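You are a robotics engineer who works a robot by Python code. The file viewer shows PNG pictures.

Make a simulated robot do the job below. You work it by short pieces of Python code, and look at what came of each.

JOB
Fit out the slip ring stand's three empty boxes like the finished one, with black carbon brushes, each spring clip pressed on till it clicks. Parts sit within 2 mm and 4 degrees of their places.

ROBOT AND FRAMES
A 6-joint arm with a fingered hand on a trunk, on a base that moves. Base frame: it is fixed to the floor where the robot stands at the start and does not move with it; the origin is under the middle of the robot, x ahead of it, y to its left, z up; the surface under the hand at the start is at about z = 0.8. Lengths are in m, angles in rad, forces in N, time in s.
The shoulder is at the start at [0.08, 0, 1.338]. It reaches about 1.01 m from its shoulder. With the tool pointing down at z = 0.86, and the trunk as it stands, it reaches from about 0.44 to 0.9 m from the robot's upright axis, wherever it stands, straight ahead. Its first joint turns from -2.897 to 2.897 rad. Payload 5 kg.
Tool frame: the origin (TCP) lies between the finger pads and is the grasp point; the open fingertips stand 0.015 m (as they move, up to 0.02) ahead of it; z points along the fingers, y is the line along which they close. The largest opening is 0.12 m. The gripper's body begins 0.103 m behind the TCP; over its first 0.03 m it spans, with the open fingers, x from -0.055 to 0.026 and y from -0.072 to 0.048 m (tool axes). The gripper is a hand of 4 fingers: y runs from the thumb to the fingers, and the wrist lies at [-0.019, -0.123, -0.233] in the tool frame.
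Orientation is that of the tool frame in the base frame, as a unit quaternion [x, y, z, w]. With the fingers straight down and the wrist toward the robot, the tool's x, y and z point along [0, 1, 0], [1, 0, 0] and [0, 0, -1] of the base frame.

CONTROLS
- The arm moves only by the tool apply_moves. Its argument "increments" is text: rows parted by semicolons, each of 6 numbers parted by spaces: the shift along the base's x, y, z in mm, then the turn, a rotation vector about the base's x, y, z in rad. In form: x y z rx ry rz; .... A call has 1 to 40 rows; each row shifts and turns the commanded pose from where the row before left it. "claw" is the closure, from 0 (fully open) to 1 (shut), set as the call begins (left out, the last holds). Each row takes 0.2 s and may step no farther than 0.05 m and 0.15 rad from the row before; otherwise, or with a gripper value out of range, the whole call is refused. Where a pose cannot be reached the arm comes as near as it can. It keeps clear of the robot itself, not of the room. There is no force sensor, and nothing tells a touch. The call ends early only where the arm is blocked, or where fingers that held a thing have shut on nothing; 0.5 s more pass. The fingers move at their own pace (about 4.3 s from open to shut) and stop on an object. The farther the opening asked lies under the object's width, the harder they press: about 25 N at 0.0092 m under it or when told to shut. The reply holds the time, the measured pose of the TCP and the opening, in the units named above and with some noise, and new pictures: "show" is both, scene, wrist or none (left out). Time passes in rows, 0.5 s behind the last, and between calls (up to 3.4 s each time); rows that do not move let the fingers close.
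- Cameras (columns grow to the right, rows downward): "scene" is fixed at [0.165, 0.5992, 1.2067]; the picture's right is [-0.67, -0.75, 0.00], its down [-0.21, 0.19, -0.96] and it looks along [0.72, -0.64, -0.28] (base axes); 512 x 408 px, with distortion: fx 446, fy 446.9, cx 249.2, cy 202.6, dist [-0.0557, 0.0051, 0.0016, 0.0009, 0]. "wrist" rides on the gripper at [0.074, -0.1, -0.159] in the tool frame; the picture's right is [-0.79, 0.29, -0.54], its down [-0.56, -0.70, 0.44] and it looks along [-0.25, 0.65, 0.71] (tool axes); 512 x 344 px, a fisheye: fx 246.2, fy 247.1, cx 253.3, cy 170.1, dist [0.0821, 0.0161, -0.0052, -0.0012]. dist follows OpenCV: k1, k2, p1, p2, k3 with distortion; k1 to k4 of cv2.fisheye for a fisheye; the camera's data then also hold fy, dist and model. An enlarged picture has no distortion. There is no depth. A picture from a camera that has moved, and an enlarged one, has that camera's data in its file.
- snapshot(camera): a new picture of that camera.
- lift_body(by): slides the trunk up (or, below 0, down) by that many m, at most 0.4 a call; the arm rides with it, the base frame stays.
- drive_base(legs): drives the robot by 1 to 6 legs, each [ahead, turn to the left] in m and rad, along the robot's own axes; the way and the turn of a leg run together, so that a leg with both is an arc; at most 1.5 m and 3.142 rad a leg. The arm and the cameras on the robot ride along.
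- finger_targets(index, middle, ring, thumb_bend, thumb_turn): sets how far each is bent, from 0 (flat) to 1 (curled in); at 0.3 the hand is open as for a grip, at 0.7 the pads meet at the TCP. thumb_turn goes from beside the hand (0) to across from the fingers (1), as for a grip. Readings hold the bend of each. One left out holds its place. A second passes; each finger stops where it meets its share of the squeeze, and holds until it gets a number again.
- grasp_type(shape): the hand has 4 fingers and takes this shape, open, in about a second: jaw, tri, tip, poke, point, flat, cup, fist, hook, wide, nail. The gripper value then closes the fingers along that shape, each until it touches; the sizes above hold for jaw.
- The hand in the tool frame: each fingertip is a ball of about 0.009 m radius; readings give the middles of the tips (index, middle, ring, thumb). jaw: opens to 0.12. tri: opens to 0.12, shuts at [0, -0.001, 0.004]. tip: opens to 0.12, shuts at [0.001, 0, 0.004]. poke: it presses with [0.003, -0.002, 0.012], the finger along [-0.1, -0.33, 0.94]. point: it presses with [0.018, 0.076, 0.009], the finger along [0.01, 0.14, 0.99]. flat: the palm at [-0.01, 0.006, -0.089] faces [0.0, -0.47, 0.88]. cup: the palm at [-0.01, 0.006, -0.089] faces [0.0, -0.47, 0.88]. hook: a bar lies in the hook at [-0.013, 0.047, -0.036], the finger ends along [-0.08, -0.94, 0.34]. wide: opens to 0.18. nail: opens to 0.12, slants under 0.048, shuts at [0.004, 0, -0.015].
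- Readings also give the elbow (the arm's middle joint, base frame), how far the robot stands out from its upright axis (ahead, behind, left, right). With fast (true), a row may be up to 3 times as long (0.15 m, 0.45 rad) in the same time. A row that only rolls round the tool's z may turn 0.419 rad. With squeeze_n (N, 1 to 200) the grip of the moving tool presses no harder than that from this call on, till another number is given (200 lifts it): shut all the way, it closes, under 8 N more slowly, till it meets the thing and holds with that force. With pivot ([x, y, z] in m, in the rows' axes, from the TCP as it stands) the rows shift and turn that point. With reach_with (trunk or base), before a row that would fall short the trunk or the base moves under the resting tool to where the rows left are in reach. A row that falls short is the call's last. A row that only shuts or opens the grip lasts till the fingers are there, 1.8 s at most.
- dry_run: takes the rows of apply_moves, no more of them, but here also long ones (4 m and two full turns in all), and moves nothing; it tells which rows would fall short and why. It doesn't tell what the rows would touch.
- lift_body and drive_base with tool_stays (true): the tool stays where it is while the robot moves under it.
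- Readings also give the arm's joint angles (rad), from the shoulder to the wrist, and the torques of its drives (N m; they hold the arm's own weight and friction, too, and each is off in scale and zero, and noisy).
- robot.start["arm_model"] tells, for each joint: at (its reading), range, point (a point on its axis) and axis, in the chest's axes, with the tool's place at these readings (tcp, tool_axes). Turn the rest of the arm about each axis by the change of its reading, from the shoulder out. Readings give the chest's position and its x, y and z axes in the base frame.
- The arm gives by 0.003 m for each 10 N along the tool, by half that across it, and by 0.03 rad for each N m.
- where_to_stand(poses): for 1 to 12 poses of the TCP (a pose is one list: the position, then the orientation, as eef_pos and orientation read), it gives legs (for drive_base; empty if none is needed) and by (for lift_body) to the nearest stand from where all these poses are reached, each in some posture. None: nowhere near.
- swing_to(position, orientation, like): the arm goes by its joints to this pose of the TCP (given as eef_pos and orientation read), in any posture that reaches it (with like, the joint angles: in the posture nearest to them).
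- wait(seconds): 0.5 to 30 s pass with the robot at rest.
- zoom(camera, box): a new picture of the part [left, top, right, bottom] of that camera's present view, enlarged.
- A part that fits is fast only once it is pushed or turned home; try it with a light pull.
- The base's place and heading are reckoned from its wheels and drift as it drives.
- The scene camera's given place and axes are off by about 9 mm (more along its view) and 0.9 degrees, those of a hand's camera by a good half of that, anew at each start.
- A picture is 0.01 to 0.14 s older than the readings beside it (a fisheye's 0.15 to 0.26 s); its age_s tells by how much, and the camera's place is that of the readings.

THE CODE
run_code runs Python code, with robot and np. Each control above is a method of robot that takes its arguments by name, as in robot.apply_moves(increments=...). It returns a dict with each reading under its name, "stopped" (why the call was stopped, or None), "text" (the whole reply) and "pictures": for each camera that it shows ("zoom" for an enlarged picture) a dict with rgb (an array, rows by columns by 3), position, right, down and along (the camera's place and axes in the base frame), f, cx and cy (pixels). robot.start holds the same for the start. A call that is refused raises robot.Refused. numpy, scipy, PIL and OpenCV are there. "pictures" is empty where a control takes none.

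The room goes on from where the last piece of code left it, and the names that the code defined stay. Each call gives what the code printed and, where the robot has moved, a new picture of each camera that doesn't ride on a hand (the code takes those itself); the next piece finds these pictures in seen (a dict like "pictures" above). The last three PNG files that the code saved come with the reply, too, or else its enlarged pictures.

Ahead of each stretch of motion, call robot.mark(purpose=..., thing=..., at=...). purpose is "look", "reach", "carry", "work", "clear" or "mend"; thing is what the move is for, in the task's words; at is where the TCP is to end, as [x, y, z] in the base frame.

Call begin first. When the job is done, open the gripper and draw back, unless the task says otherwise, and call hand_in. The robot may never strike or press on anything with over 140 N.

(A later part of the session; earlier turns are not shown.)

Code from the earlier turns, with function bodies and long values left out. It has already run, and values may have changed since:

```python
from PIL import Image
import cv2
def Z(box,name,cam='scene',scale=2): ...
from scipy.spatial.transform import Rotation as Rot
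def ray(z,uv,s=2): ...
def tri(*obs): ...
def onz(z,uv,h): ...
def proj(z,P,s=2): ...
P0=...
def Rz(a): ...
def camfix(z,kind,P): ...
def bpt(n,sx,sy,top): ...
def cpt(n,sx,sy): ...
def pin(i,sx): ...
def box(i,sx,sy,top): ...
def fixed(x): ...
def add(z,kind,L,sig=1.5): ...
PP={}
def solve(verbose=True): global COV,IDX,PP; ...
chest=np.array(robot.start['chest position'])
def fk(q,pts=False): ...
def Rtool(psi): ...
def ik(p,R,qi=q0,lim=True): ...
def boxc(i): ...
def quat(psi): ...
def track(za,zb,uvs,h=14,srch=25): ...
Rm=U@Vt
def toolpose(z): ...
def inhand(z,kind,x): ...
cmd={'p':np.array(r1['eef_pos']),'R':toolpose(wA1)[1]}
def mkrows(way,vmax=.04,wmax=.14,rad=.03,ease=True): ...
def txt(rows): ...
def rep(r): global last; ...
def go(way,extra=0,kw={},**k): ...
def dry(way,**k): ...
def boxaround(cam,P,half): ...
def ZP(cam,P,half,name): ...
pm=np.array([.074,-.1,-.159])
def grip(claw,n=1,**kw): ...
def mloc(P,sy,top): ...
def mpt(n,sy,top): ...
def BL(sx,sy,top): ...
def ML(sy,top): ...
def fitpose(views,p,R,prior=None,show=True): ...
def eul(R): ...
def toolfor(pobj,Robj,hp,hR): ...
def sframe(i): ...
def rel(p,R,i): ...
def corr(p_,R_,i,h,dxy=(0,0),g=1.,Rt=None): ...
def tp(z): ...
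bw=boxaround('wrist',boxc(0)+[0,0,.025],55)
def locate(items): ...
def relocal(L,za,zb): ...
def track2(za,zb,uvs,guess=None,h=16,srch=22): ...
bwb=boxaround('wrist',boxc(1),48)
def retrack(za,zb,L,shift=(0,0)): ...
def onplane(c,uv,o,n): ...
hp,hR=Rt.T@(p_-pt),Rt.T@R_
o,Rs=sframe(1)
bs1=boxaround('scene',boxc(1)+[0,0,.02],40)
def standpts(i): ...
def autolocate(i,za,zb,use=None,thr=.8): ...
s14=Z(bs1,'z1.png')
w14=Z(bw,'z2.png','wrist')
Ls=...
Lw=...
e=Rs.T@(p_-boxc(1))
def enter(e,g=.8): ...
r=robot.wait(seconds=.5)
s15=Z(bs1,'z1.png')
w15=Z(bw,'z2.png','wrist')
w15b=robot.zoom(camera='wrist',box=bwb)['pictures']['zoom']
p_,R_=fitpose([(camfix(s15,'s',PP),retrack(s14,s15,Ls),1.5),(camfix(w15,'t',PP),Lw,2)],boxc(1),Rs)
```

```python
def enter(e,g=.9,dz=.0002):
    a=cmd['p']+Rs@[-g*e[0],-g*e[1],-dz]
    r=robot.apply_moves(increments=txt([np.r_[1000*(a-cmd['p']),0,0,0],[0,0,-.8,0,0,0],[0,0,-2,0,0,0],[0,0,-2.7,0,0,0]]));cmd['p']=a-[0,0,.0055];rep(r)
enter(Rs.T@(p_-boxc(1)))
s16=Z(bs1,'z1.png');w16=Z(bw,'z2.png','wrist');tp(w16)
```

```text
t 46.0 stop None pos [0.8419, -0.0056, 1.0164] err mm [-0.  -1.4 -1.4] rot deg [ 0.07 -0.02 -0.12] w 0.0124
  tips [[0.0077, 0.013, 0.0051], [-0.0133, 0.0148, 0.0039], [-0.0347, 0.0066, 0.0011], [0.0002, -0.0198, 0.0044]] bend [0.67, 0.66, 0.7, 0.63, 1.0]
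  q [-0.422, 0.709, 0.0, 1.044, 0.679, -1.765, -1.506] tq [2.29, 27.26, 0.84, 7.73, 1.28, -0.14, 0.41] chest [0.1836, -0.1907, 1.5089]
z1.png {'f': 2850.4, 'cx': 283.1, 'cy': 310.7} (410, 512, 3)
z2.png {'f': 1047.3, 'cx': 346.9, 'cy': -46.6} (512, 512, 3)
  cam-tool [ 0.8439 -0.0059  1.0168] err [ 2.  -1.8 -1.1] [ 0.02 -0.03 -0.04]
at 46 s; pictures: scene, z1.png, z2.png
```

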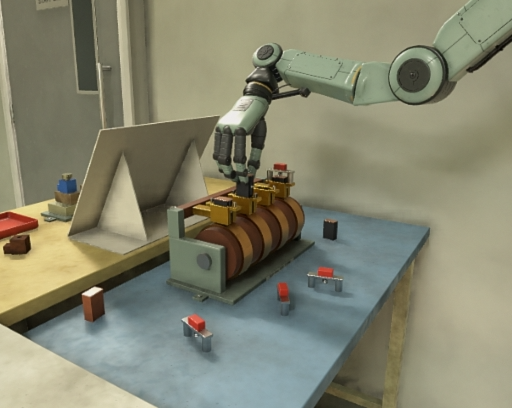

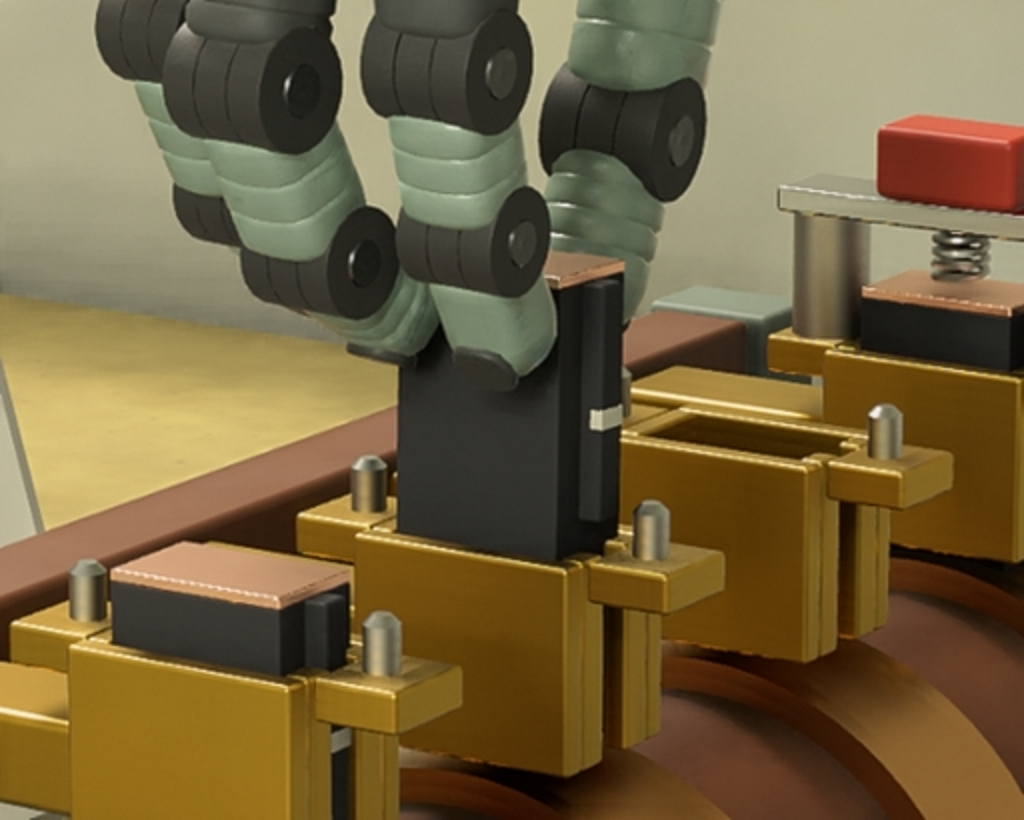

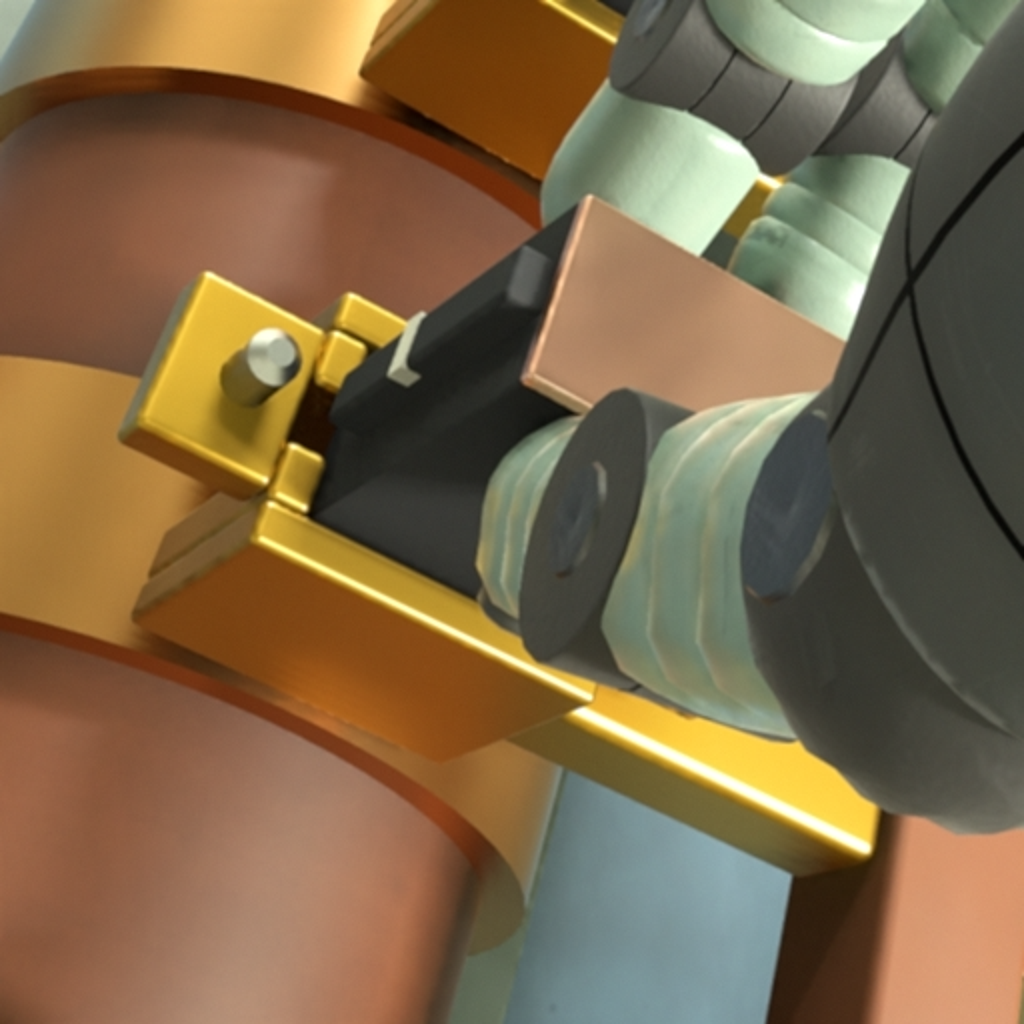

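```python
r=go([(cmd['p']-[0,0,.0255],cmd['R'])],vmax=.007)
if abs(r['eef_pos'][2]-cmd['p'][2])<.0025:
    robot.mark(purpose='clear',thing='black carbon brush',at=(cmd['p']+[0,0,.04]).tolist())
    r=grip(0.64)
s17=Z(bs1,'z1.png')
w=robot.snapshot(camera='wrist')['pictures']['wrist'];cw=camfix(w,'w',PP)
zc=ZP('scene',cw['position']+[0,.03,0],55,'z2.png')
im=cv2.imread('z2.png');c=camfix(zc,'s',PP)
for ax,col in(('right',(0,0,255)),('down',(0,255,0)),('along',(255,0,0))):
    a,b=proj(c,np.array([cw['position'],cw['position']+.02*cw[ax]])).astype(int);cv2.line(im,tuple(a.tolist()),tuple(b.tolist()),col,1)
cv2.imwrite('z2.png',im)
def ikb(p,R,dh=0,qi=np.array([0,.8,0,1.2,0,-1.7,0.])):
    C=np.array(last['chest axes']).T;cp=np.array(last['chest position'])+[0,0,dh]
    return ik(C.T@(np.array(p)-cp)+chest,C.T@R,qi=qi,lim=False)
for dh in(.04,0,-.05,-.1):
    for n,p,psi in[('B3',np.r_[PP['B3'][:2],.849],-85),('B3',np.r_[PP['B3'][:2],.849],95),('x2',boxc(2)+[0,0,.075],102),('x2',boxc(2)+[0,0,.02],102),('x2',boxc(2)+[0,0,.075],-78),('x2',boxc(2)+[0,0,.02],-78)]:
        q,e=ikb(p,Rtool(psi),dh);print(dh,n,psi,q.round(2),round(e,3))
```

```text
t 47.4 stop None pos [0.842, -0.0044, 0.9928] err mm [ 0.1 -0.2  0.5] rot deg [ 0.07 -0.02 -0.12] w 0.0127
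  tips [[0.0077, 0.013, 0.0051], [-0.0141, 0.0146, 0.0054], [-0.0347, 0.0066, 0.0011], [0.0002, -0.0198, 0.0044]] bend [0.67, 0.66, 0.7, 0.64, 1.0]
  q [-0.424, 0.705, 0.0, 0.979, 0.672, -1.71, -1.55] tq [2.67, 27.58, 0.71, 7.54, 1.1, -0.08, 0.41] chest [0.1835, -0.1908, 1.5089]
t 48.9 stop None pos [0.8422, -0.0047, 0.993] err mm [ 0.3 -0.5  0.7] rot deg [ 0.08 -0.13 -0.13] w 0.0408
  tips [[0.0083, 0.0301, 0.0046], [-0.0139, 0.0303, 0.0048], [-0.0369, 0.031, -0.0001], [-0.0004, -0.0323, 0.0041]] bend [0.56, 0.56, 0.56, 0.56, 1.0]
  q [-0.422, 0.707, 0.0, 0.977, 0.672, -1.709, -1.552] tq [1.38, 26.4, 0.61, 7.43, 1.41, -0.33, 0.46] chest [0.1837, -0.1909, 1.5089]
z1.png {'f': 2850.4, 'cx': 283.1, 'cy': 310.7} (410, 512, 3)
z2.png {'f': 2051.6, 'cx': 66.8, 'cy': 632.9} (410, 512, 3)
0.04 B3 -85 [-0.33  0.52  0.    0.77 -0.67 -1.32  1.71] 0.0
0.04 B3 95 [ 0.05  0.84  0.    0.21  0.59 -1.31 -2.22] 0.037
0.04 x2 102 [-0.31  0.76  0.    0.93  0.65 -1.77 -1.65] 0.0
0.04 x2 102 [-0.31  0.78  0.    0.73  0.63 -1.63 -1.76] 0.0
0.04 x2 -78 [-0.7   0.63  0.    1.16 -0.66 -1.87  1.6 ] 0.0
0.04 x2 -78 [-0.7   0.63  0.    1.   -0.64 -1.74  1.7 ] 0.0
0 B3 -85 [-0.33  0.47  0.    0.97 -0.65 -1.44  1.61] 0.0
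0 B3 95 [ 0.05  0.89  0.    0.21  0.59 -1.39 -2.19] 0.019
0 x2 102 [-0.31  0.77  0.    1.03  0.67 -1.86 -1.58] 0.0
0 x2 102 [-0.31  0.76  0.    0.88  0.64 -1.74 -1.68] 0.0
0 x2 -78 [-0.7   0.65  0.    1.24 -0.69 -1.95  1.53] 0.0
0 x2 -78 [-0.7   0.63  0.    1.12 -0.66 -1.84  1.63] 0.0
-0.05 B3 -85 [-0.33  0.44  0.    1.16 -0.65 -1.57  1.51] 0.0
-0.05 B3 95 [ 0.06  0.9   0.    0.32  0.58 -1.53 -2.12] 0.0
-0.05 x2 102 [-0.31  0.79  0.    1.13  0.69 -1.96 -1.5 ] 0.0
-0.05 x2 102 [-0.31  0.76  0.    1.02  0.66 -1.85 -1.59] 0.0
-0.05 x2 -78 [-0.7   0.69  0.    1.32 -0.72 -2.04  1.45] 0.0
-0.05 x2 -78 [-0.7   0.65  0.    1.23 -0.68 -1.94  1.54] 0.0
-0.1 B3 -85 [-0.33  0.44  0.    1.31 -0.65 -1.69  1.43] 0.0
-0.1 B3 95 [ 0.06  0.77  0.    0.73  0.59 -1.77 -1.96] 0.0
-0.1 x2 102 [-0.31  0.84  0.    1.19  0.73 -2.04 -1.42] 0.0
-0.1 x2 102 [-0.31  0.79  0.    1.12  0.69 -1.95 -1.51] 0.0
-0.1 x2 -78 [-0.7   0.74  0.    1.38 -0.76 -2.12  1.36] 0.0
-0.1 x2 -78 [-0.7   0.69  0.    1.32 -0.72 -2.03  1.46] 0.0
at 49 s; pictures: scene, z1.png, z2.png
```

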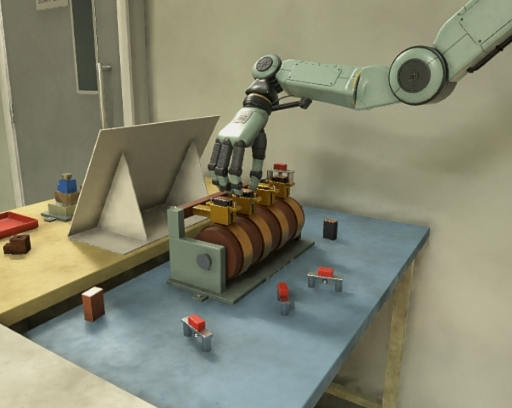

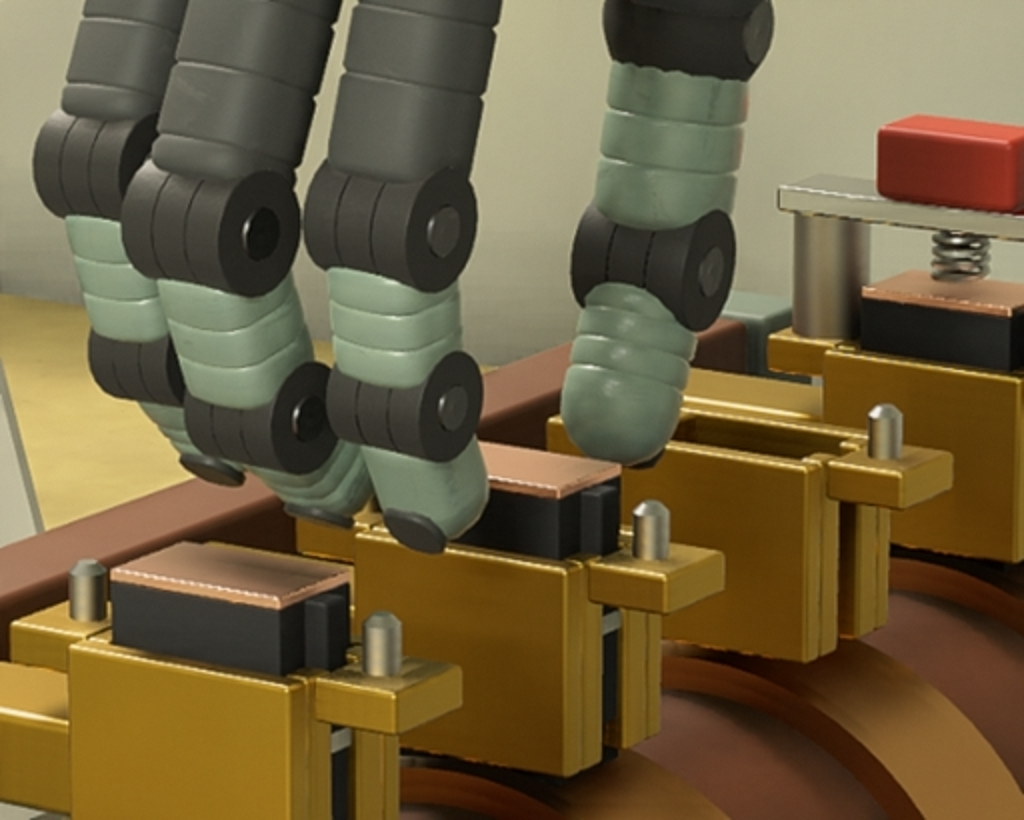

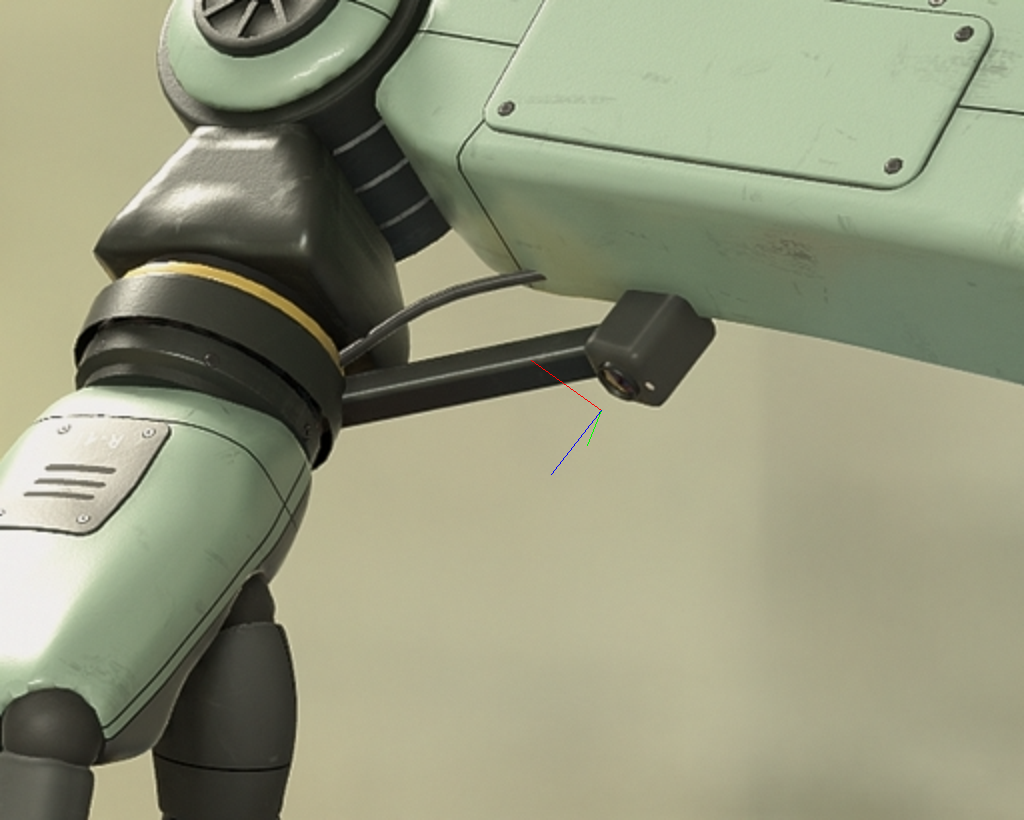

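```python
Rmt=Rm@Rot.from_rotvec(PP['wr_r']).as_matrix();pmt=pm+Rm@PP['wr_p']
g=np.linspace(-.011,.011,5)
camb=np.array([pmt+Rmt@[a,b,c] for a in g for b in g for c in np.linspace(-.031,-.008,5)])
def sph(c,r):
    v=np.random.RandomState(0).randn(150,3);return np.array(c)+r*v/np.linalg.norm(v,axis=1)[:,None]
wr=np.array([-.019,-.123,-.233]);ax=np.array([0,.602,.799]);fl=wr+.085*ax
rod=np.concatenate([sph(fl+(pmt+Rmt@[0,0,-.02]-fl)*t,.008) for t in np.linspace(.3,1,8)])
body=np.concatenate([sph(wr,.055),sph(wr+.05*ax,.05),sph(fl,.045),sph(wr+.13*ax,.045),sph([-.01,-.055,-.09],.022),sph([0,-.055,-.06],.018),sph([0,-.045,-.02],.013),sph([-.036,.055,-.035],.014),sph([-.036,.032,0],.012),sph([.008,.032,.005],.012),sph([0,-.032,.004],.012),sph([-.014,.032,.005],.012)])
o0,Rs=sframe(0);pit=PP['sd'][0]
def obst(clips=(3,)):
    B=[((-.1,-.072,-.175),(.072,.312,-.16)),((-.1,-.06,-.17),(.034,.30,-.066)),((-.064,-.04,-.165),(.064,.28,-.038)),((-.1,-.06,-.17),(-.065,.30,.002))]
    for i in range(4): B.append(((-.07,i*pit-.016,-.04),(.039,i*pit+.016,.012)))
    for i in clips: B+=[((-.036,i*pit-.008,0),(.036,i*pit+.008,.029)),((-.015,i*pit-.008,0),(.015,i*pit+.008,.0425))]
    return B
def clear(p,R,pts,clips=(3,)):
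    X=(pts@R.T+p-o0)@Rs
    return min(np.linalg.norm(np.maximum(0,np.maximum(np.array(a)-X,X-np.array(b))),axis=1).min() for a,b in obst(clips))*1000
for psi in(-83,-86.5,-90):
    Rg=Rtool(psi);pg=np.r_[PP['B3'][:2],.8492]+Rg@[.003,.001,0]
    print(psi,[round(clear(pg,Rg,x),1) for x in(camb,rod,body)])
psi=np.degrees(PP['B3'][2])-90-3.3;Rg=Rtool(psi);pg=np.r_[PP['B3'][:2],.8492]+Rg@[.003,.001,0]
way=[(cmd['p']+[0,0,.045],cmd['R']),(np.array([.80,-.11,1.05]),Rtool(30)),(np.array([.80,-.25,1.01]),Rtool(-45)),(pg+[-.005,-.004,.085],Rg),(pg+[0,0,.03],Rg)]
dry(way)
for p,R in mkrows(way,vmax=.035)[1]: print(p,[round(clear(p,R,x)) for x in(camb,rod,body)],ikb(p,R)[0].round(2))
```

```text
-83 [np.float64(8.4), np.float64(16.9), np.float64(21.4)]
-86.5 [np.float64(16.4), np.float64(22.7), np.float64(20.4)]
-90 [np.float64(24.2), np.float64(29.2), np.float64(17.2)]
28 every row is in reach
fingertips at the last pose, as now bent (base frame): [[0.853, -0.341, 0.875], [0.831, -0.342, 0.875], [0.809, -0.345, 0.88], [0.841, -0.28, 0.876]]
[ 0.8419 -0.0042  0.9923] [151, 150, 2] [-0.43  0.7   0.    0.98  0.67 -1.71 -1.55]
[ 0.8419 -0.0042  0.9974] [156, 154, 4] [-0.43  0.7   0.    0.99  0.67 -1.72 -1.54]
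[ 0.8418 -0.0044  1.0281] [183, 183, 30] [-0.43  0.71  0.    1.07  0.68 -1.78 -1.49]
[ 0.8385 -0.0127  1.0384] [199, 192, 38] [-0.41  0.66  0.    1.19  0.68 -1.79 -1.37]
[ 0.834  -0.0242  1.0397] [211, 194, 39] [-0.39  0.6   0.    1.31  0.67 -1.76 -1.25]
[ 0.8294 -0.0357  1.0411] [224, 198, 40] [-0.37  0.54  0.    1.42  0.65 -1.73 -1.13]
[ 0.8249 -0.0471  1.0425] [235, 204, 42] [-0.36  0.49  0.    1.52  0.61 -1.71 -1.01]
[ 0.8204 -0.0586  1.0439] [246, 211, 43] [-0.35  0.44  0.    1.61  0.57 -1.68 -0.9 ]
[ 0.8158 -0.0701  1.0452] [255, 218, 45] [-0.34  0.39  0.    1.69  0.52 -1.65 -0.79]
[ 0.8113 -0.0815  1.0466] [264, 226, 46] [-0.34  0.35  0.    1.76  0.46 -1.62 -0.67]
[ 0.8067 -0.093   1.048 ] [270, 233, 47] [-0.34  0.31  0.    1.83  0.39 -1.6  -0.56]
[ 0.8022 -0.1045  1.0493] [274, 241, 46] [-0.34  0.27  0.    1.88  0.31 -1.58 -0.44]
[ 0.8    -0.1175  1.0478] [273, 243, 35] [-0.34  0.24  0.    1.92  0.23 -1.56 -0.33]
[ 0.8    -0.1321  1.0437] [266, 241, 29] [-0.34  0.22  0.    1.94  0.16 -1.53 -0.21]
[ 0.8    -0.1466  1.0395] [258, 239, 26] [-0.35  0.2   0.    1.96  0.07 -1.51 -0.1 ]
[ 0.8    -0.1612  1.0354] [249, 235, 24] [-0.35  0.18  0.    1.96 -0.01 -1.5   0.02]
[ 0.8    -0.1757  1.0312] [240, 231, 20] [-0.36  0.17  0.    1.96 -0.1  -1.5   0.14]
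[ 0.8    -0.1903  1.0271] [231, 225, 21] [-0.36  0.17  0.    1.95 -0.18 -1.5   0.26]
[ 0.8    -0.2048  1.0229] [221, 219, 30] [-0.37  0.17  0.    1.94 -0.26 -1.52  0.38]
[ 0.8    -0.2194  1.0187] [210, 213, 44] [-0.37  0.18  0.    1.92 -0.34 -1.54  0.5 ]
[ 0.8    -0.2339  1.0146] [200, 204, 58] [-0.37  0.19  0.    1.89 -0.41 -1.56  0.62]
[ 0.8005 -0.2483  1.0098] [183, 191, 74] [-0.37  0.21  0.    1.85 -0.48 -1.6   0.74]
[ 0.8065 -0.2609  0.9973] [160, 168, 68] [-0.37  0.23  0.    1.77 -0.53 -1.61  0.86]
[ 0.8138 -0.2732  0.9831] [134, 143, 55] [-0.36  0.27  0.    1.68 -0.57 -1.62  0.99]
[ 0.8211 -0.2854  0.9689] [111, 122, 45] [-0.35  0.31  0.    1.57 -0.61 -1.64  1.13]
[ 0.8284 -0.2976  0.9546] [94, 105, 44] [-0.34  0.36  0.    1.46 -0.63 -1.65  1.27]
[ 0.8358 -0.3098  0.9404] [81, 93, 43] [-0.33  0.42  0.    1.33 -0.65 -1.66  1.4 ]
[ 0.8407 -0.3138  0.9153] [61, 72, 41] [-0.32  0.45  0.    1.2  -0.65 -1.62  1.5 ]
[ 0.8435 -0.3115  0.8842] [36, 44, 25] [-0.33  0.47  0.    1.08 -0.65 -1.54  1.57]
[ 0.844  -0.3111  0.8792] [32, 40, 24] [-0.33  0.47  0.    1.06 -0.65 -1.53  1.58]
at 49 s; pictures: scene
```

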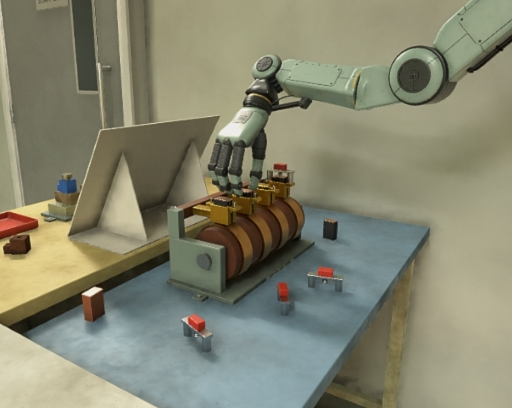

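```python
way=[(cmd['p']+[0,0,.045],cmd['R']),(np.array([.79,-.11,1.05]),Rtool(30)),(np.array([.79,-.25,1.01]),Rtool(-45)),(pg+[-.005,-.004,.085],Rg),(pg+[0,0,.025],Rg)]
robot.mark(purpose='reach',thing='black carbon brush',at=pg.tolist())
r=go(way,vmax=.035,wmax=.148,extra=1)
s18=ZP('scene',[.87,-.24,.93],62,'z1.png');w18=Z(bw,'z2.png','wrist');tp(w18)
w=robot.snapshot(camera='wrist')['pictures']['wrist']
Image.fromarray(w['rgb']).resize((1024,688),Image.LANCZOS).save('z3.png')
```

```text
t 55.0 stop None pos [0.8432, -0.3124, 0.8757] err mm [-0.8 -1.3  1.5] rot deg [ 0.11  0.23 -0.01] w 0.0408
  tips [[0.009, 0.031, 0.0055], [-0.0139, 0.0303, 0.0048], [-0.0369, 0.031, -0.0001], [-0.0004, -0.0323, 0.0041]] bend [0.56, 0.56, 0.55, 0.56, 1.0]
  q [-0.325, 0.471, 0.0, 1.051, -0.644, -1.522, 1.58] tq [1.39, 21.76, 0.66, 7.69, -1.25, -0.15, 0.4] chest [0.1833, -0.1911, 1.5089]
z1.png {'f': 1834.1, 'cx': 21.3, 'cy': 242.6} (410, 512, 3)
z2.png {'f': 1047.3, 'cx': 346.9, 'cy': -46.6} (512, 512, 3)
  cam-tool [ 0.8423 -0.3122  0.8752] err [-1.7 -1.1  1. ] [ 0.08  0.24 -0.  ]
at 55 s; pictures: scene, z1.png, z2.png, z3.png
```

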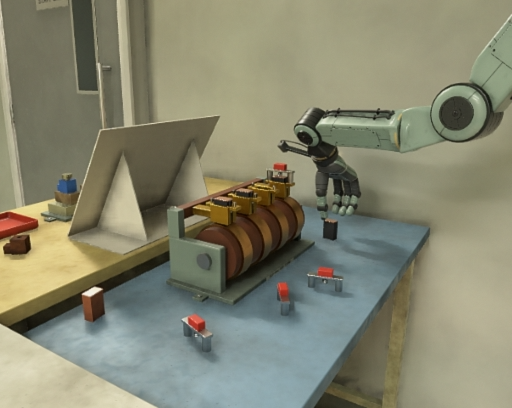

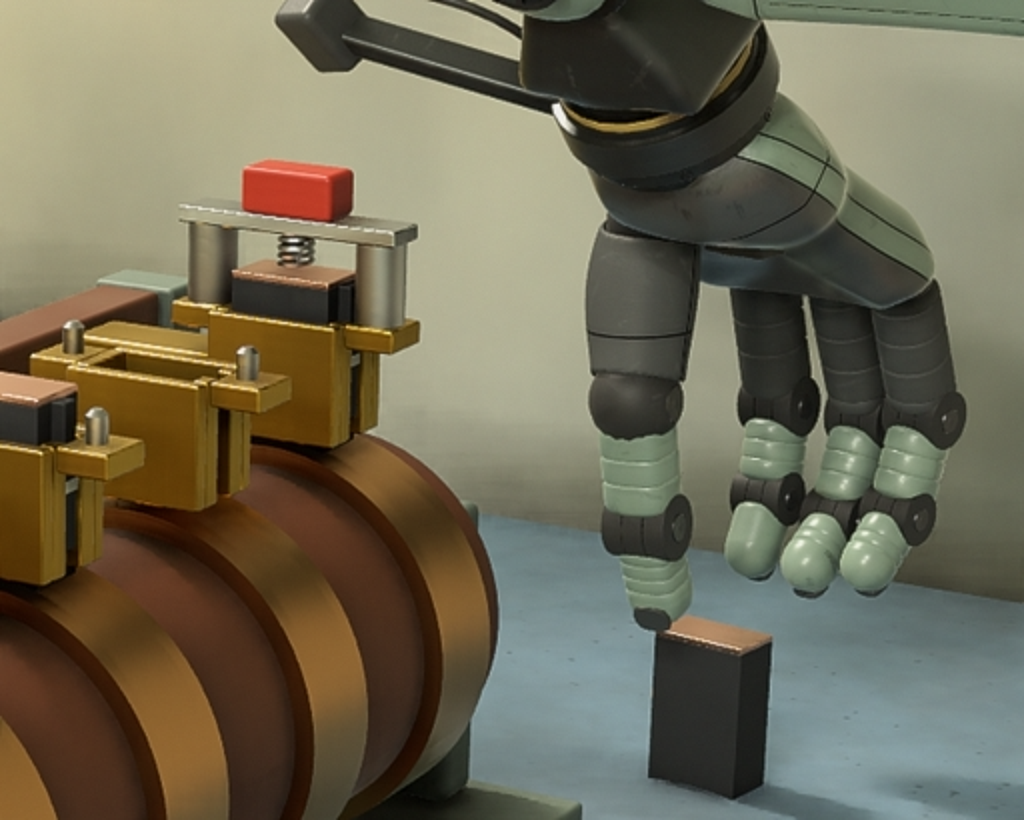

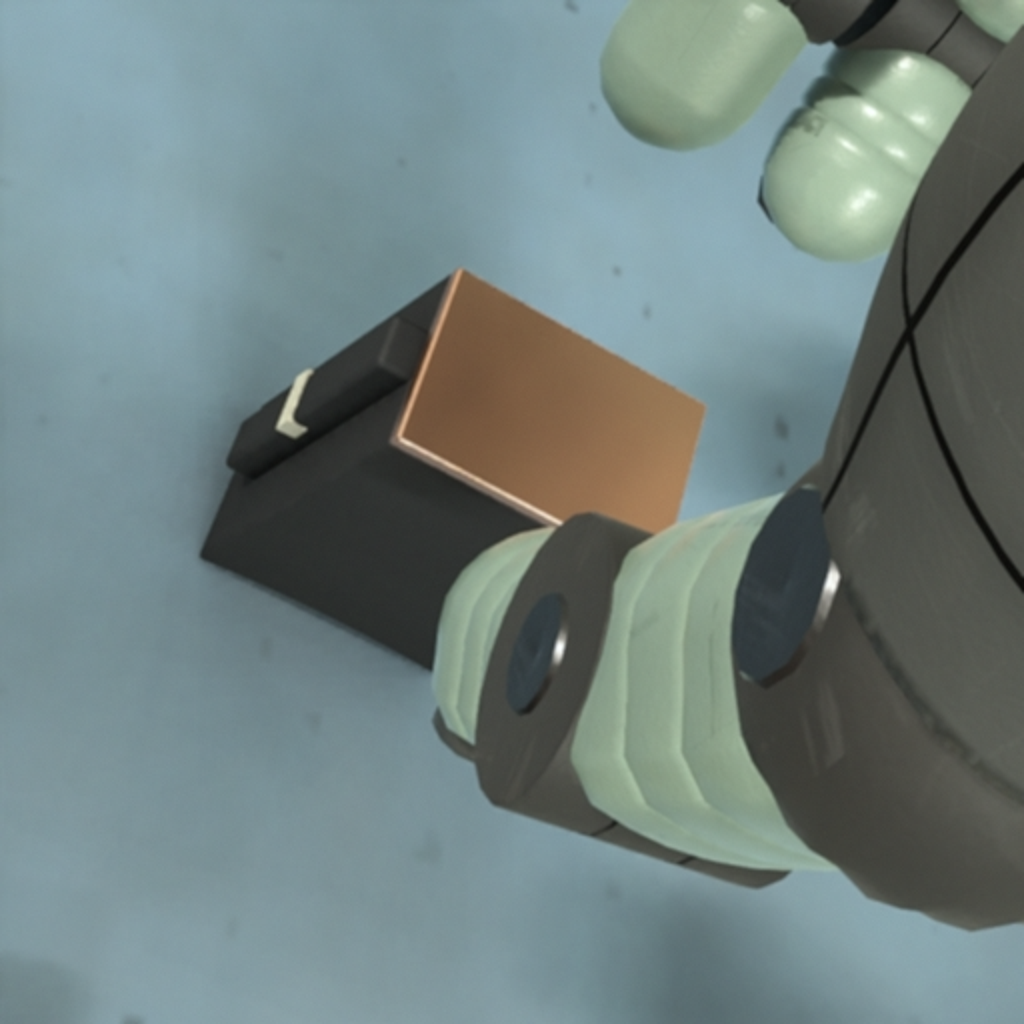

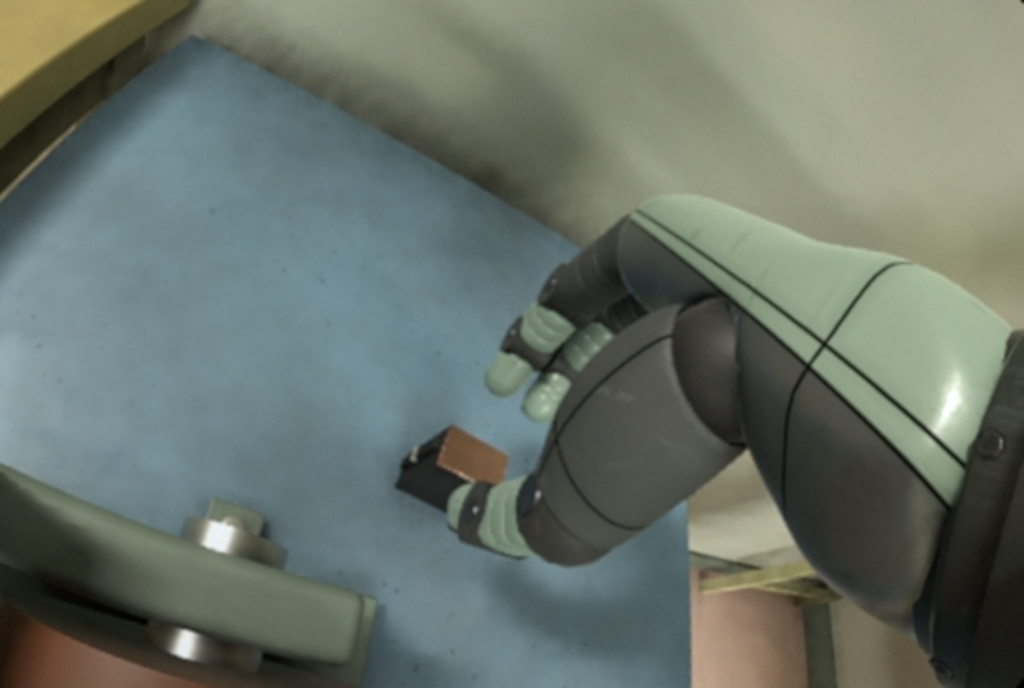

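```python
P0['v_w18']=([0]*6,[.001]*3+[.0025]*3)
add(w18,'w18',[(bpt('B3',1,-1,1),(461,268)),(bpt('B3',-1,-1,1),(706,406)),(bpt('B3',1,1,1),(397,436)),(bpt('B3',1,1,0),(199,556)),(mpt('B3',1,1),(291,418)),(mpt('B3',1,0),(275,429))],2)
PP.pop('v_t',None);solve(False)
for k in('wr_p','wr_r','tz','B3','S','sd','v_w18','C1','C2','C3'):print(k,PP[k])
pt,Rt=toolpose(w18);pt=pt+PP['v_w18'][:3]
h=Rt.T@(np.r_[PP['B3'][:2],PP['tz']]-pt);print(h,eul(Rt.T@Rz(PP['B3'][2])))
d=Rt@(h-[-.003,-.002,.0503]);print(d,[round(clear(pt+d,Rt,x),1) for x in(camb,rod,body)])
if np.abs(d[:2]).max()<.005:
    r=go([(cmd['p']+d,cmd['R'])],vmax=.013)
    if abs(r['eef_pos'][2]-cmd['p'][2])<.003: r=grip(1.0,squeeze_n=12)
    s19=ZP('scene',np.r_[PP['B3'][:2],.835],30,'z1.png');w19=Z(bw,'z2.png','wrist');tp(w19)
```

```text
wr_p [ 0.0019  0.0033 -0.0007]
wr_r [0.0078 0.0019 0.0038]
tz [0.7993]
B3 [ 0.841  -0.3107  0.1152]
S [0.8224 0.0709 3.4158]
sd [0.0799 0.0281 0.9812 0.9725 0.0209 0.015  0.0358]
v_w18 [-0.      0.0002 -0.0005  0.0001  0.0001  0.0001]
C1 [ 0.6853  0.2403 -0.0508]
C2 [ 0.6725  0.0501 -0.6811]
C3 [ 0.6659 -0.0688  0.5039]
[-0.0008 -0.0013  0.0754] [ -3.15   0.23 179.89]
[ 0.0021 -0.0005 -0.0251] [np.float64(18.5), np.float64(24.7), np.float64(21.8)]
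t 55.9 stop None pos [0.845, -0.3127, 0.8499] err mm [-1.1 -1.1  0.8] rot deg [-0.01  0.23 -0.01] w 0.0408
  tips [[0.009, 0.031, 0.0055], [-0.0139, 0.0303, 0.0048], [-0.0369, 0.031, -0.0001], [-0.0004, -0.0323, 0.0041]] bend [0.56, 0.56, 0.55, 0.56, 1.0]
  q [-0.325, 0.499, 0.0, 0.932, -0.649, -1.449, 1.635] tq [1.46, 21.81, 0.55, 7.53, -1.22, -0.37, 0.42] chest [0.1837, -0.191, 1.5089]
t 57.5 stop None pos [0.8445, -0.3127, 0.8494] err mm [-1.6 -1.1  0.3] rot deg [ 0.11  0.23 -0.01] w 0.0159
  tips [[0.007, 0.0163, 0.0056], [-0.0135, 0.0172, 0.0049], [-0.0349, 0.0115, 0.0015], [0.0001, -0.0176, 0.0031]] bend [0.65, 0.64, 0.68, 0.65, 1.0]
  q [-0.325, 0.497, 0.0, 0.932, -0.649, -1.447, 1.635] tq [1.46, 23.25, 0.53, 7.55, -1.34, -0.22, 0.51] chest [0.1837, -0.191, 1.5089]
z1.png {'f': 3787.1, 'cx': -431.9, 'cy': 6.5} (410, 512, 3)
z2.png {'f': 1047.3, 'cx': 346.9, 'cy': -46.6} (512, 512, 3)
  cam-tool [ 0.8465 -0.3112  0.8498] err [0.4 0.5 0.8] [0.14 0.24 0.15]
at 58 s; pictures: scene, z1.png, z2.png
```

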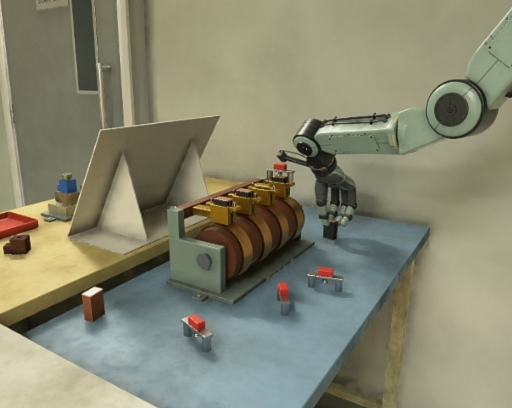

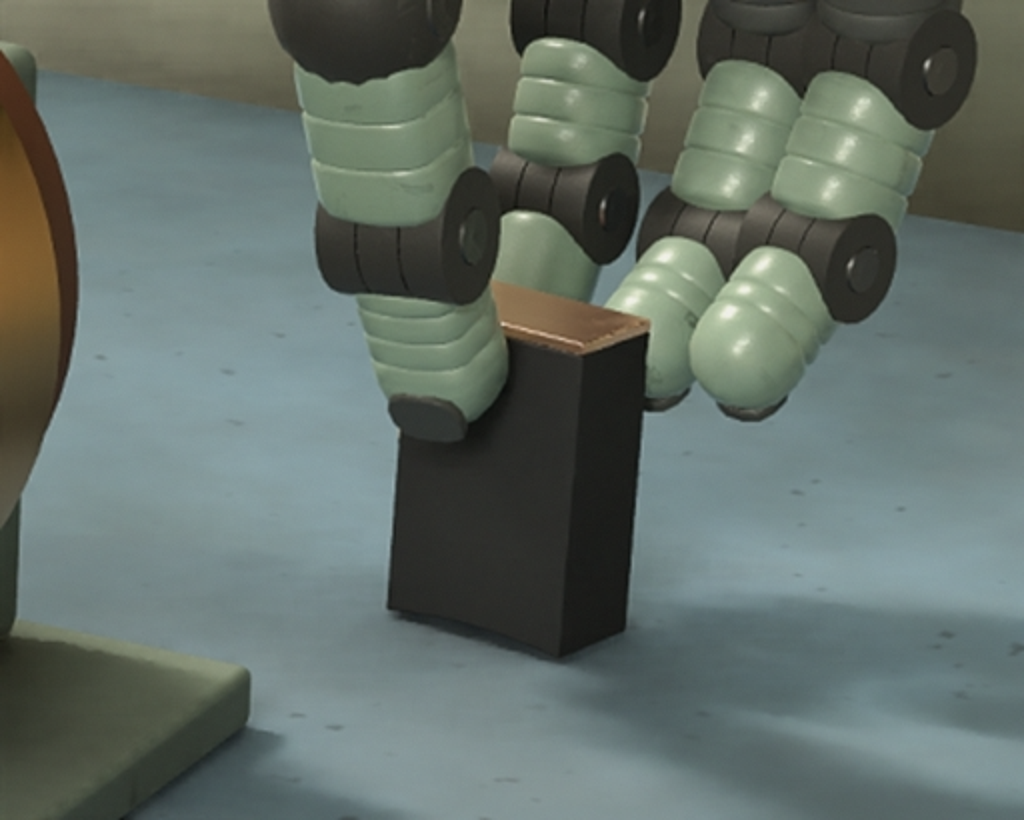

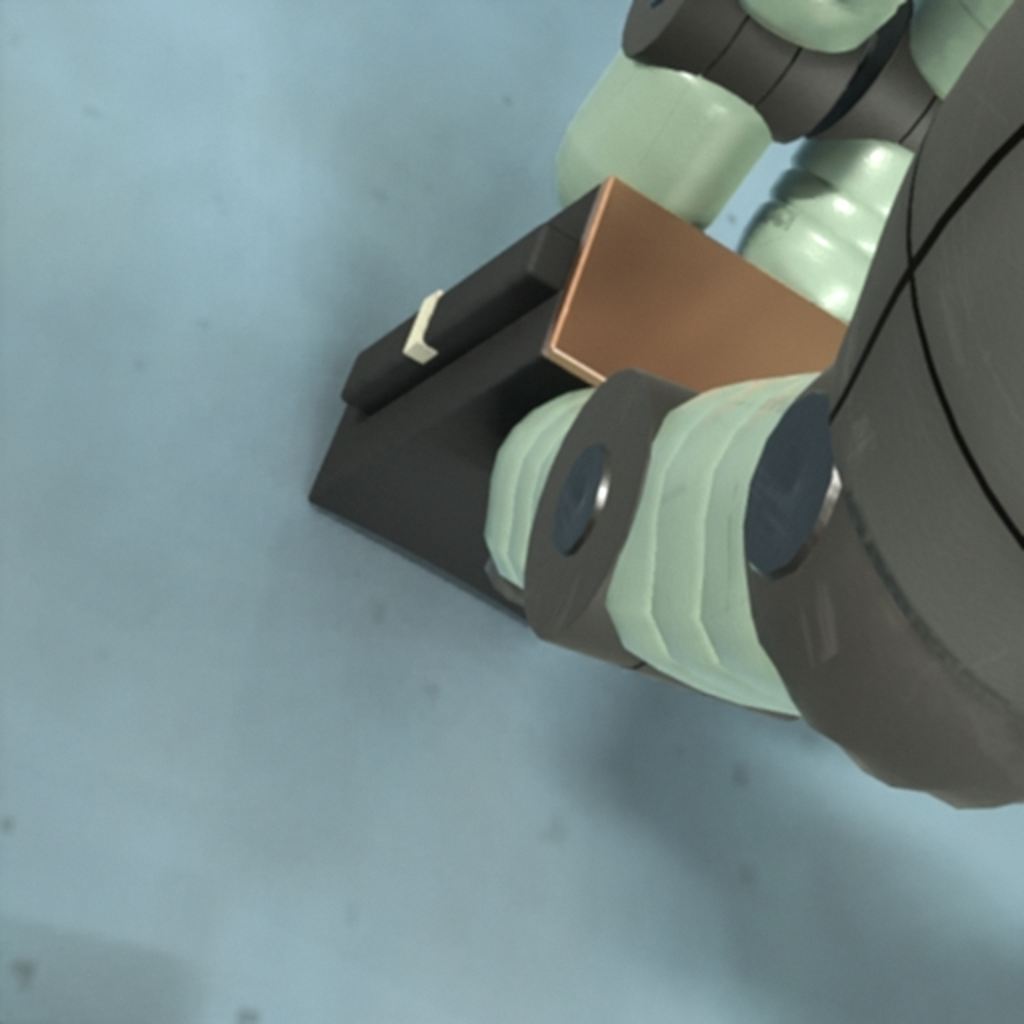

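```python
Ls=[(BL(-1,-1,1),(650,322)),(BL(-1,1,1),(582,346)),(BL(1,1,0),(387,607)),(BL(-1,1,0),(559,657)),(BL(-1,-1,0),(626,628))]
Lw=[(BL(1,-1,1),(614,176)),(BL(1,1,1),(550,348)),(BL(1,1,0),(307,498)),(ML(1,1),(419,340)),(ML(1,0),(402,351)),(ML(-1,1),(441,289)),((BL(1,-1,1),BL(-1,-1,1)),(847,325)),((BL(1,1,1),BL(-1,1,1)),(603,382))]
def wristonly(z,L,h0,R0_,prior=None):
    pt,Rt=toolpose(z);p,R=fitpose([(camfix(z,'w',PP),L,2)],pt+Rt@h0,Rt@R0_,prior=prior);return Rt.T@(p-pt),Rt.T@R
hp,hR=wristonly(w19,Lw,np.array([-.003,-.002,.0503]),hR,prior=[.005,.005,.0004,.03,.03,.1]);print(hp,eul(hR))
p_,R_=fitpose([(camfix(s19,'s',PP),Ls,1.5)],np.r_[PP['B3'][:2],PP['tz']],Rz(PP['B3'][2]),prior=[.003,.003,.0003,.03,.03,.1]);print(p_,eul(R_))
o,Rs=sframe(2)
ph,Rh=toolfor(o+[0,0,.004],Rs,hp,hR)
way=[(cmd['p']+[-.002,-.003,.07],cmd['R']),(np.array([.78,-.25,1.0]),Rtool(-35)),(ph+[-.10,-.045,.026],Rtool(50)),(ph+[0,0,.024],Rh),(ph,Rh)]
dry(way,vmax=.035,wmax=.148)
brp=np.array([hp+hR@[x,y,z] for x in(-.016,0,.02) for y in(-.01,.01) for z in(0,.02,.04)])
for p,R in mkrows(way,vmax=.035,wmax=.148)[1]: print(p,[round(clear(p,R,x)) for x in(camb,rod,body,brp)],ikb(p,R)[0].round(2))
```

```text
res [[-1.2, 0.1], [0.4, -0.1], [0.5, -1.5], [-0.5, 1.4], [1.3, 0.6], [-0.9, 0.1], [-1.4], [1.8]] sd mm [0.24 0.33 0.4 ] deg [0.3  0.3  0.48]
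[-0.0027 -0.0006  0.0501] [  -1.15    0.64 -179.  ]
 res [[0.1, -1.5], [0.3, 0.6], [1.0, 0.7], [-0.9, 0.4], [-0.5, -0.1]] sd mm [0.54 0.72 0.29] deg [0.44 0.33 0.66]
[ 0.842  -0.3122  0.7994] [ 5.   -0.38  1.29]
28 every row is in reach
fingertips at the last pose, as now bent (base frame): [[0.85, -0.071, 1.023], [0.87, -0.064, 1.023], [0.892, -0.064, 1.027], [0.866, -0.101, 1.024]]
[ 0.8461 -0.3116  0.8491] [18, 24, 20, 53] [-0.33  0.5   0.    0.93 -0.65 -1.44  1.65]
[ 0.8459 -0.3119  0.854 ] [21, 25, 21, 53] [-0.33  0.49  0.    0.95 -0.65 -1.46  1.63]
[ 0.8451 -0.3132  0.885 ] [38, 46, 27, 59] [-0.32  0.47  0.    1.08 -0.65 -1.54  1.57]
[ 0.8431 -0.3134  0.9165] [62, 73, 41, 75] [-0.32  0.46  0.    1.19 -0.65 -1.62  1.51]
[ 0.834  -0.3045  0.9318] [71, 82, 36, 67] [-0.33  0.39  0.    1.35 -0.64 -1.61  1.35]
[ 0.8238 -0.2942  0.9447] [85, 96, 42, 62] [-0.34  0.32  0.    1.49 -0.62 -1.59  1.2 ]
[ 0.8136 -0.2839  0.9575] [107, 116, 46, 52] [-0.35  0.26  0.    1.61 -0.58 -1.57  1.05]
[ 0.8034 -0.2736  0.9704] [133, 142, 57, 47] [-0.35  0.21  0.    1.72 -0.53 -1.55  0.91]
[ 0.7932 -0.2634  0.9833] [160, 170, 68, 48] [-0.34  0.17  0.    1.82 -0.47 -1.53  0.76]
[ 0.7832 -0.2531  0.9961] [189, 196, 68, 47] [-0.33  0.13  0.    1.9  -0.4  -1.52  0.62]
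[ 0.7788 -0.2418  1.0035] [208, 213, 65, 48] [-0.32  0.11  0.    1.95 -0.32 -1.5   0.48]
[ 0.7772 -0.2302  1.0086] [221, 224, 57, 50] [-0.31  0.1   0.    1.98 -0.23 -1.48  0.34]
[ 0.7755 -0.2186  1.0137] [234, 232, 49, 52] [-0.29  0.1   0.    2.   -0.14 -1.47  0.2 ]
[ 0.7738 -0.2069  1.0187] [248, 239, 44, 55] [-0.28  0.1   0.    2.02 -0.05 -1.47  0.07]
[ 0.7721 -0.1953  1.0238] [261, 244, 43, 59] [-0.26  0.11  0.    2.03  0.05 -1.49 -0.07]
[ 0.7705 -0.1837  1.0288] [273, 249, 44, 63] [-0.25  0.12  0.    2.02  0.14 -1.51 -0.2 ]
[ 0.7688 -0.172   1.0339] [284, 253, 44, 65] [-0.24  0.14  0.    2.02  0.23 -1.55 -0.32]
[ 0.7671 -0.1604  1.0389] [292, 256, 44, 64] [-0.23  0.16  0.    2.    0.31 -1.59 -0.44]
[ 0.7654 -0.1488  1.044 ] [296, 257, 45, 62] [-0.23  0.19  0.    1.98  0.39 -1.64 -0.55]
[ 0.7638 -0.1371  1.049 ] [298, 258, 53, 62] [-0.23  0.22  0.    1.95  0.46 -1.69 -0.66]
[ 0.7673 -0.127   1.0524] [294, 254, 60, 53] [-0.23  0.27  0.    1.9   0.53 -1.74 -0.76]
[ 0.7822 -0.1202  1.0522] [279, 242, 54, 36] [-0.24  0.33  0.    1.8   0.58 -1.77 -0.88]
[ 0.7972 -0.1135  1.0519] [264, 228, 51, 22] [-0.24  0.4   0.    1.68  0.63 -1.8  -1.01]
[ 0.8122 -0.1067  1.0516] [249, 216, 51, 17] [-0.25  0.48  0.    1.56  0.67 -1.82 -1.14]
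[ 0.8272 -0.0999  1.0513] [234, 206, 48, 17] [-0.26  0.55  0.    1.42  0.69 -1.85 -1.27]
[ 0.8422 -0.0932  1.051 ] [218, 198, 40, 16] [-0.28  0.64  0.    1.27  0.7  -1.87 -1.41]
[ 0.8572 -0.0865  1.0505] [205, 194, 38, 16] [-0.3   0.73  0.    1.1   0.69 -1.89 -1.57]
[ 0.8626 -0.084   1.0315] [183, 175, 29, 0] [-0.3   0.76  0.    0.98  0.67 -1.85 -1.66]
[ 0.8626 -0.084   1.0266] [179, 170, 28, 0] [-0.3   0.76  0.    0.97  0.67 -1.84 -1.66]
at 58 s; pictures: scene
```

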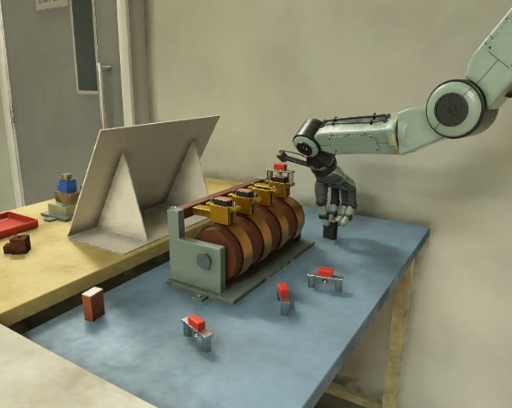

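```python
robot.mark(purpose='carry',thing='black carbon brush',at=(ph-[0,0,.034]).tolist())
r=go(way,vmax=.035,wmax=.148,extra=3)
bs2=boxaround('scene',boxc(2)+[0,0,.02],38)
s20=Z(bs2,'z1.png');w20=Z(bw,'z2.png','wrist');w20b=Z(bwb,'z3.png','wrist');tp(w20)
```

```text
t 63.8 stop None pos [0.8604, -0.0852, 1.0275] err mm [-2.2 -1.2  0.9] rot deg [ 0.18 -0.06 -0.08] w 0.0158
  tips [[0.0067, 0.0155, 0.0046], [-0.0135, 0.0172, 0.0049], [-0.0343, 0.0102, 0.0005], [0.0001, -0.0176, 0.0031]] bend [0.65, 0.64, 0.69, 0.65, 1.0]
  q [-0.298, 0.754, 0.0, 0.986, 0.677, -1.841, -1.66] tq [1.48, 26.99, 0.68, 7.94, 1.38, -0.47, 0.5] chest [0.1839, -0.1908, 1.5089]
z1.png {'f': 2995.9, 'cx': 163.1, 'cy': 359.8} (410, 512, 3)
z2.png {'f': 1047.3, 'cx': 346.9, 'cy': -46.6} (512, 512, 3)
z3.png {'f': 978.1, 'cx': 526.6, 'cy': -316.8} (512, 512, 3)
  cam-tool [ 0.8617 -0.0846  1.0265] err [-1.  -0.6 -0. ] [ 0.28 -0.05 -0.23]
at 64 s; pictures: scene, z1.png, z2.png, z3.png
```

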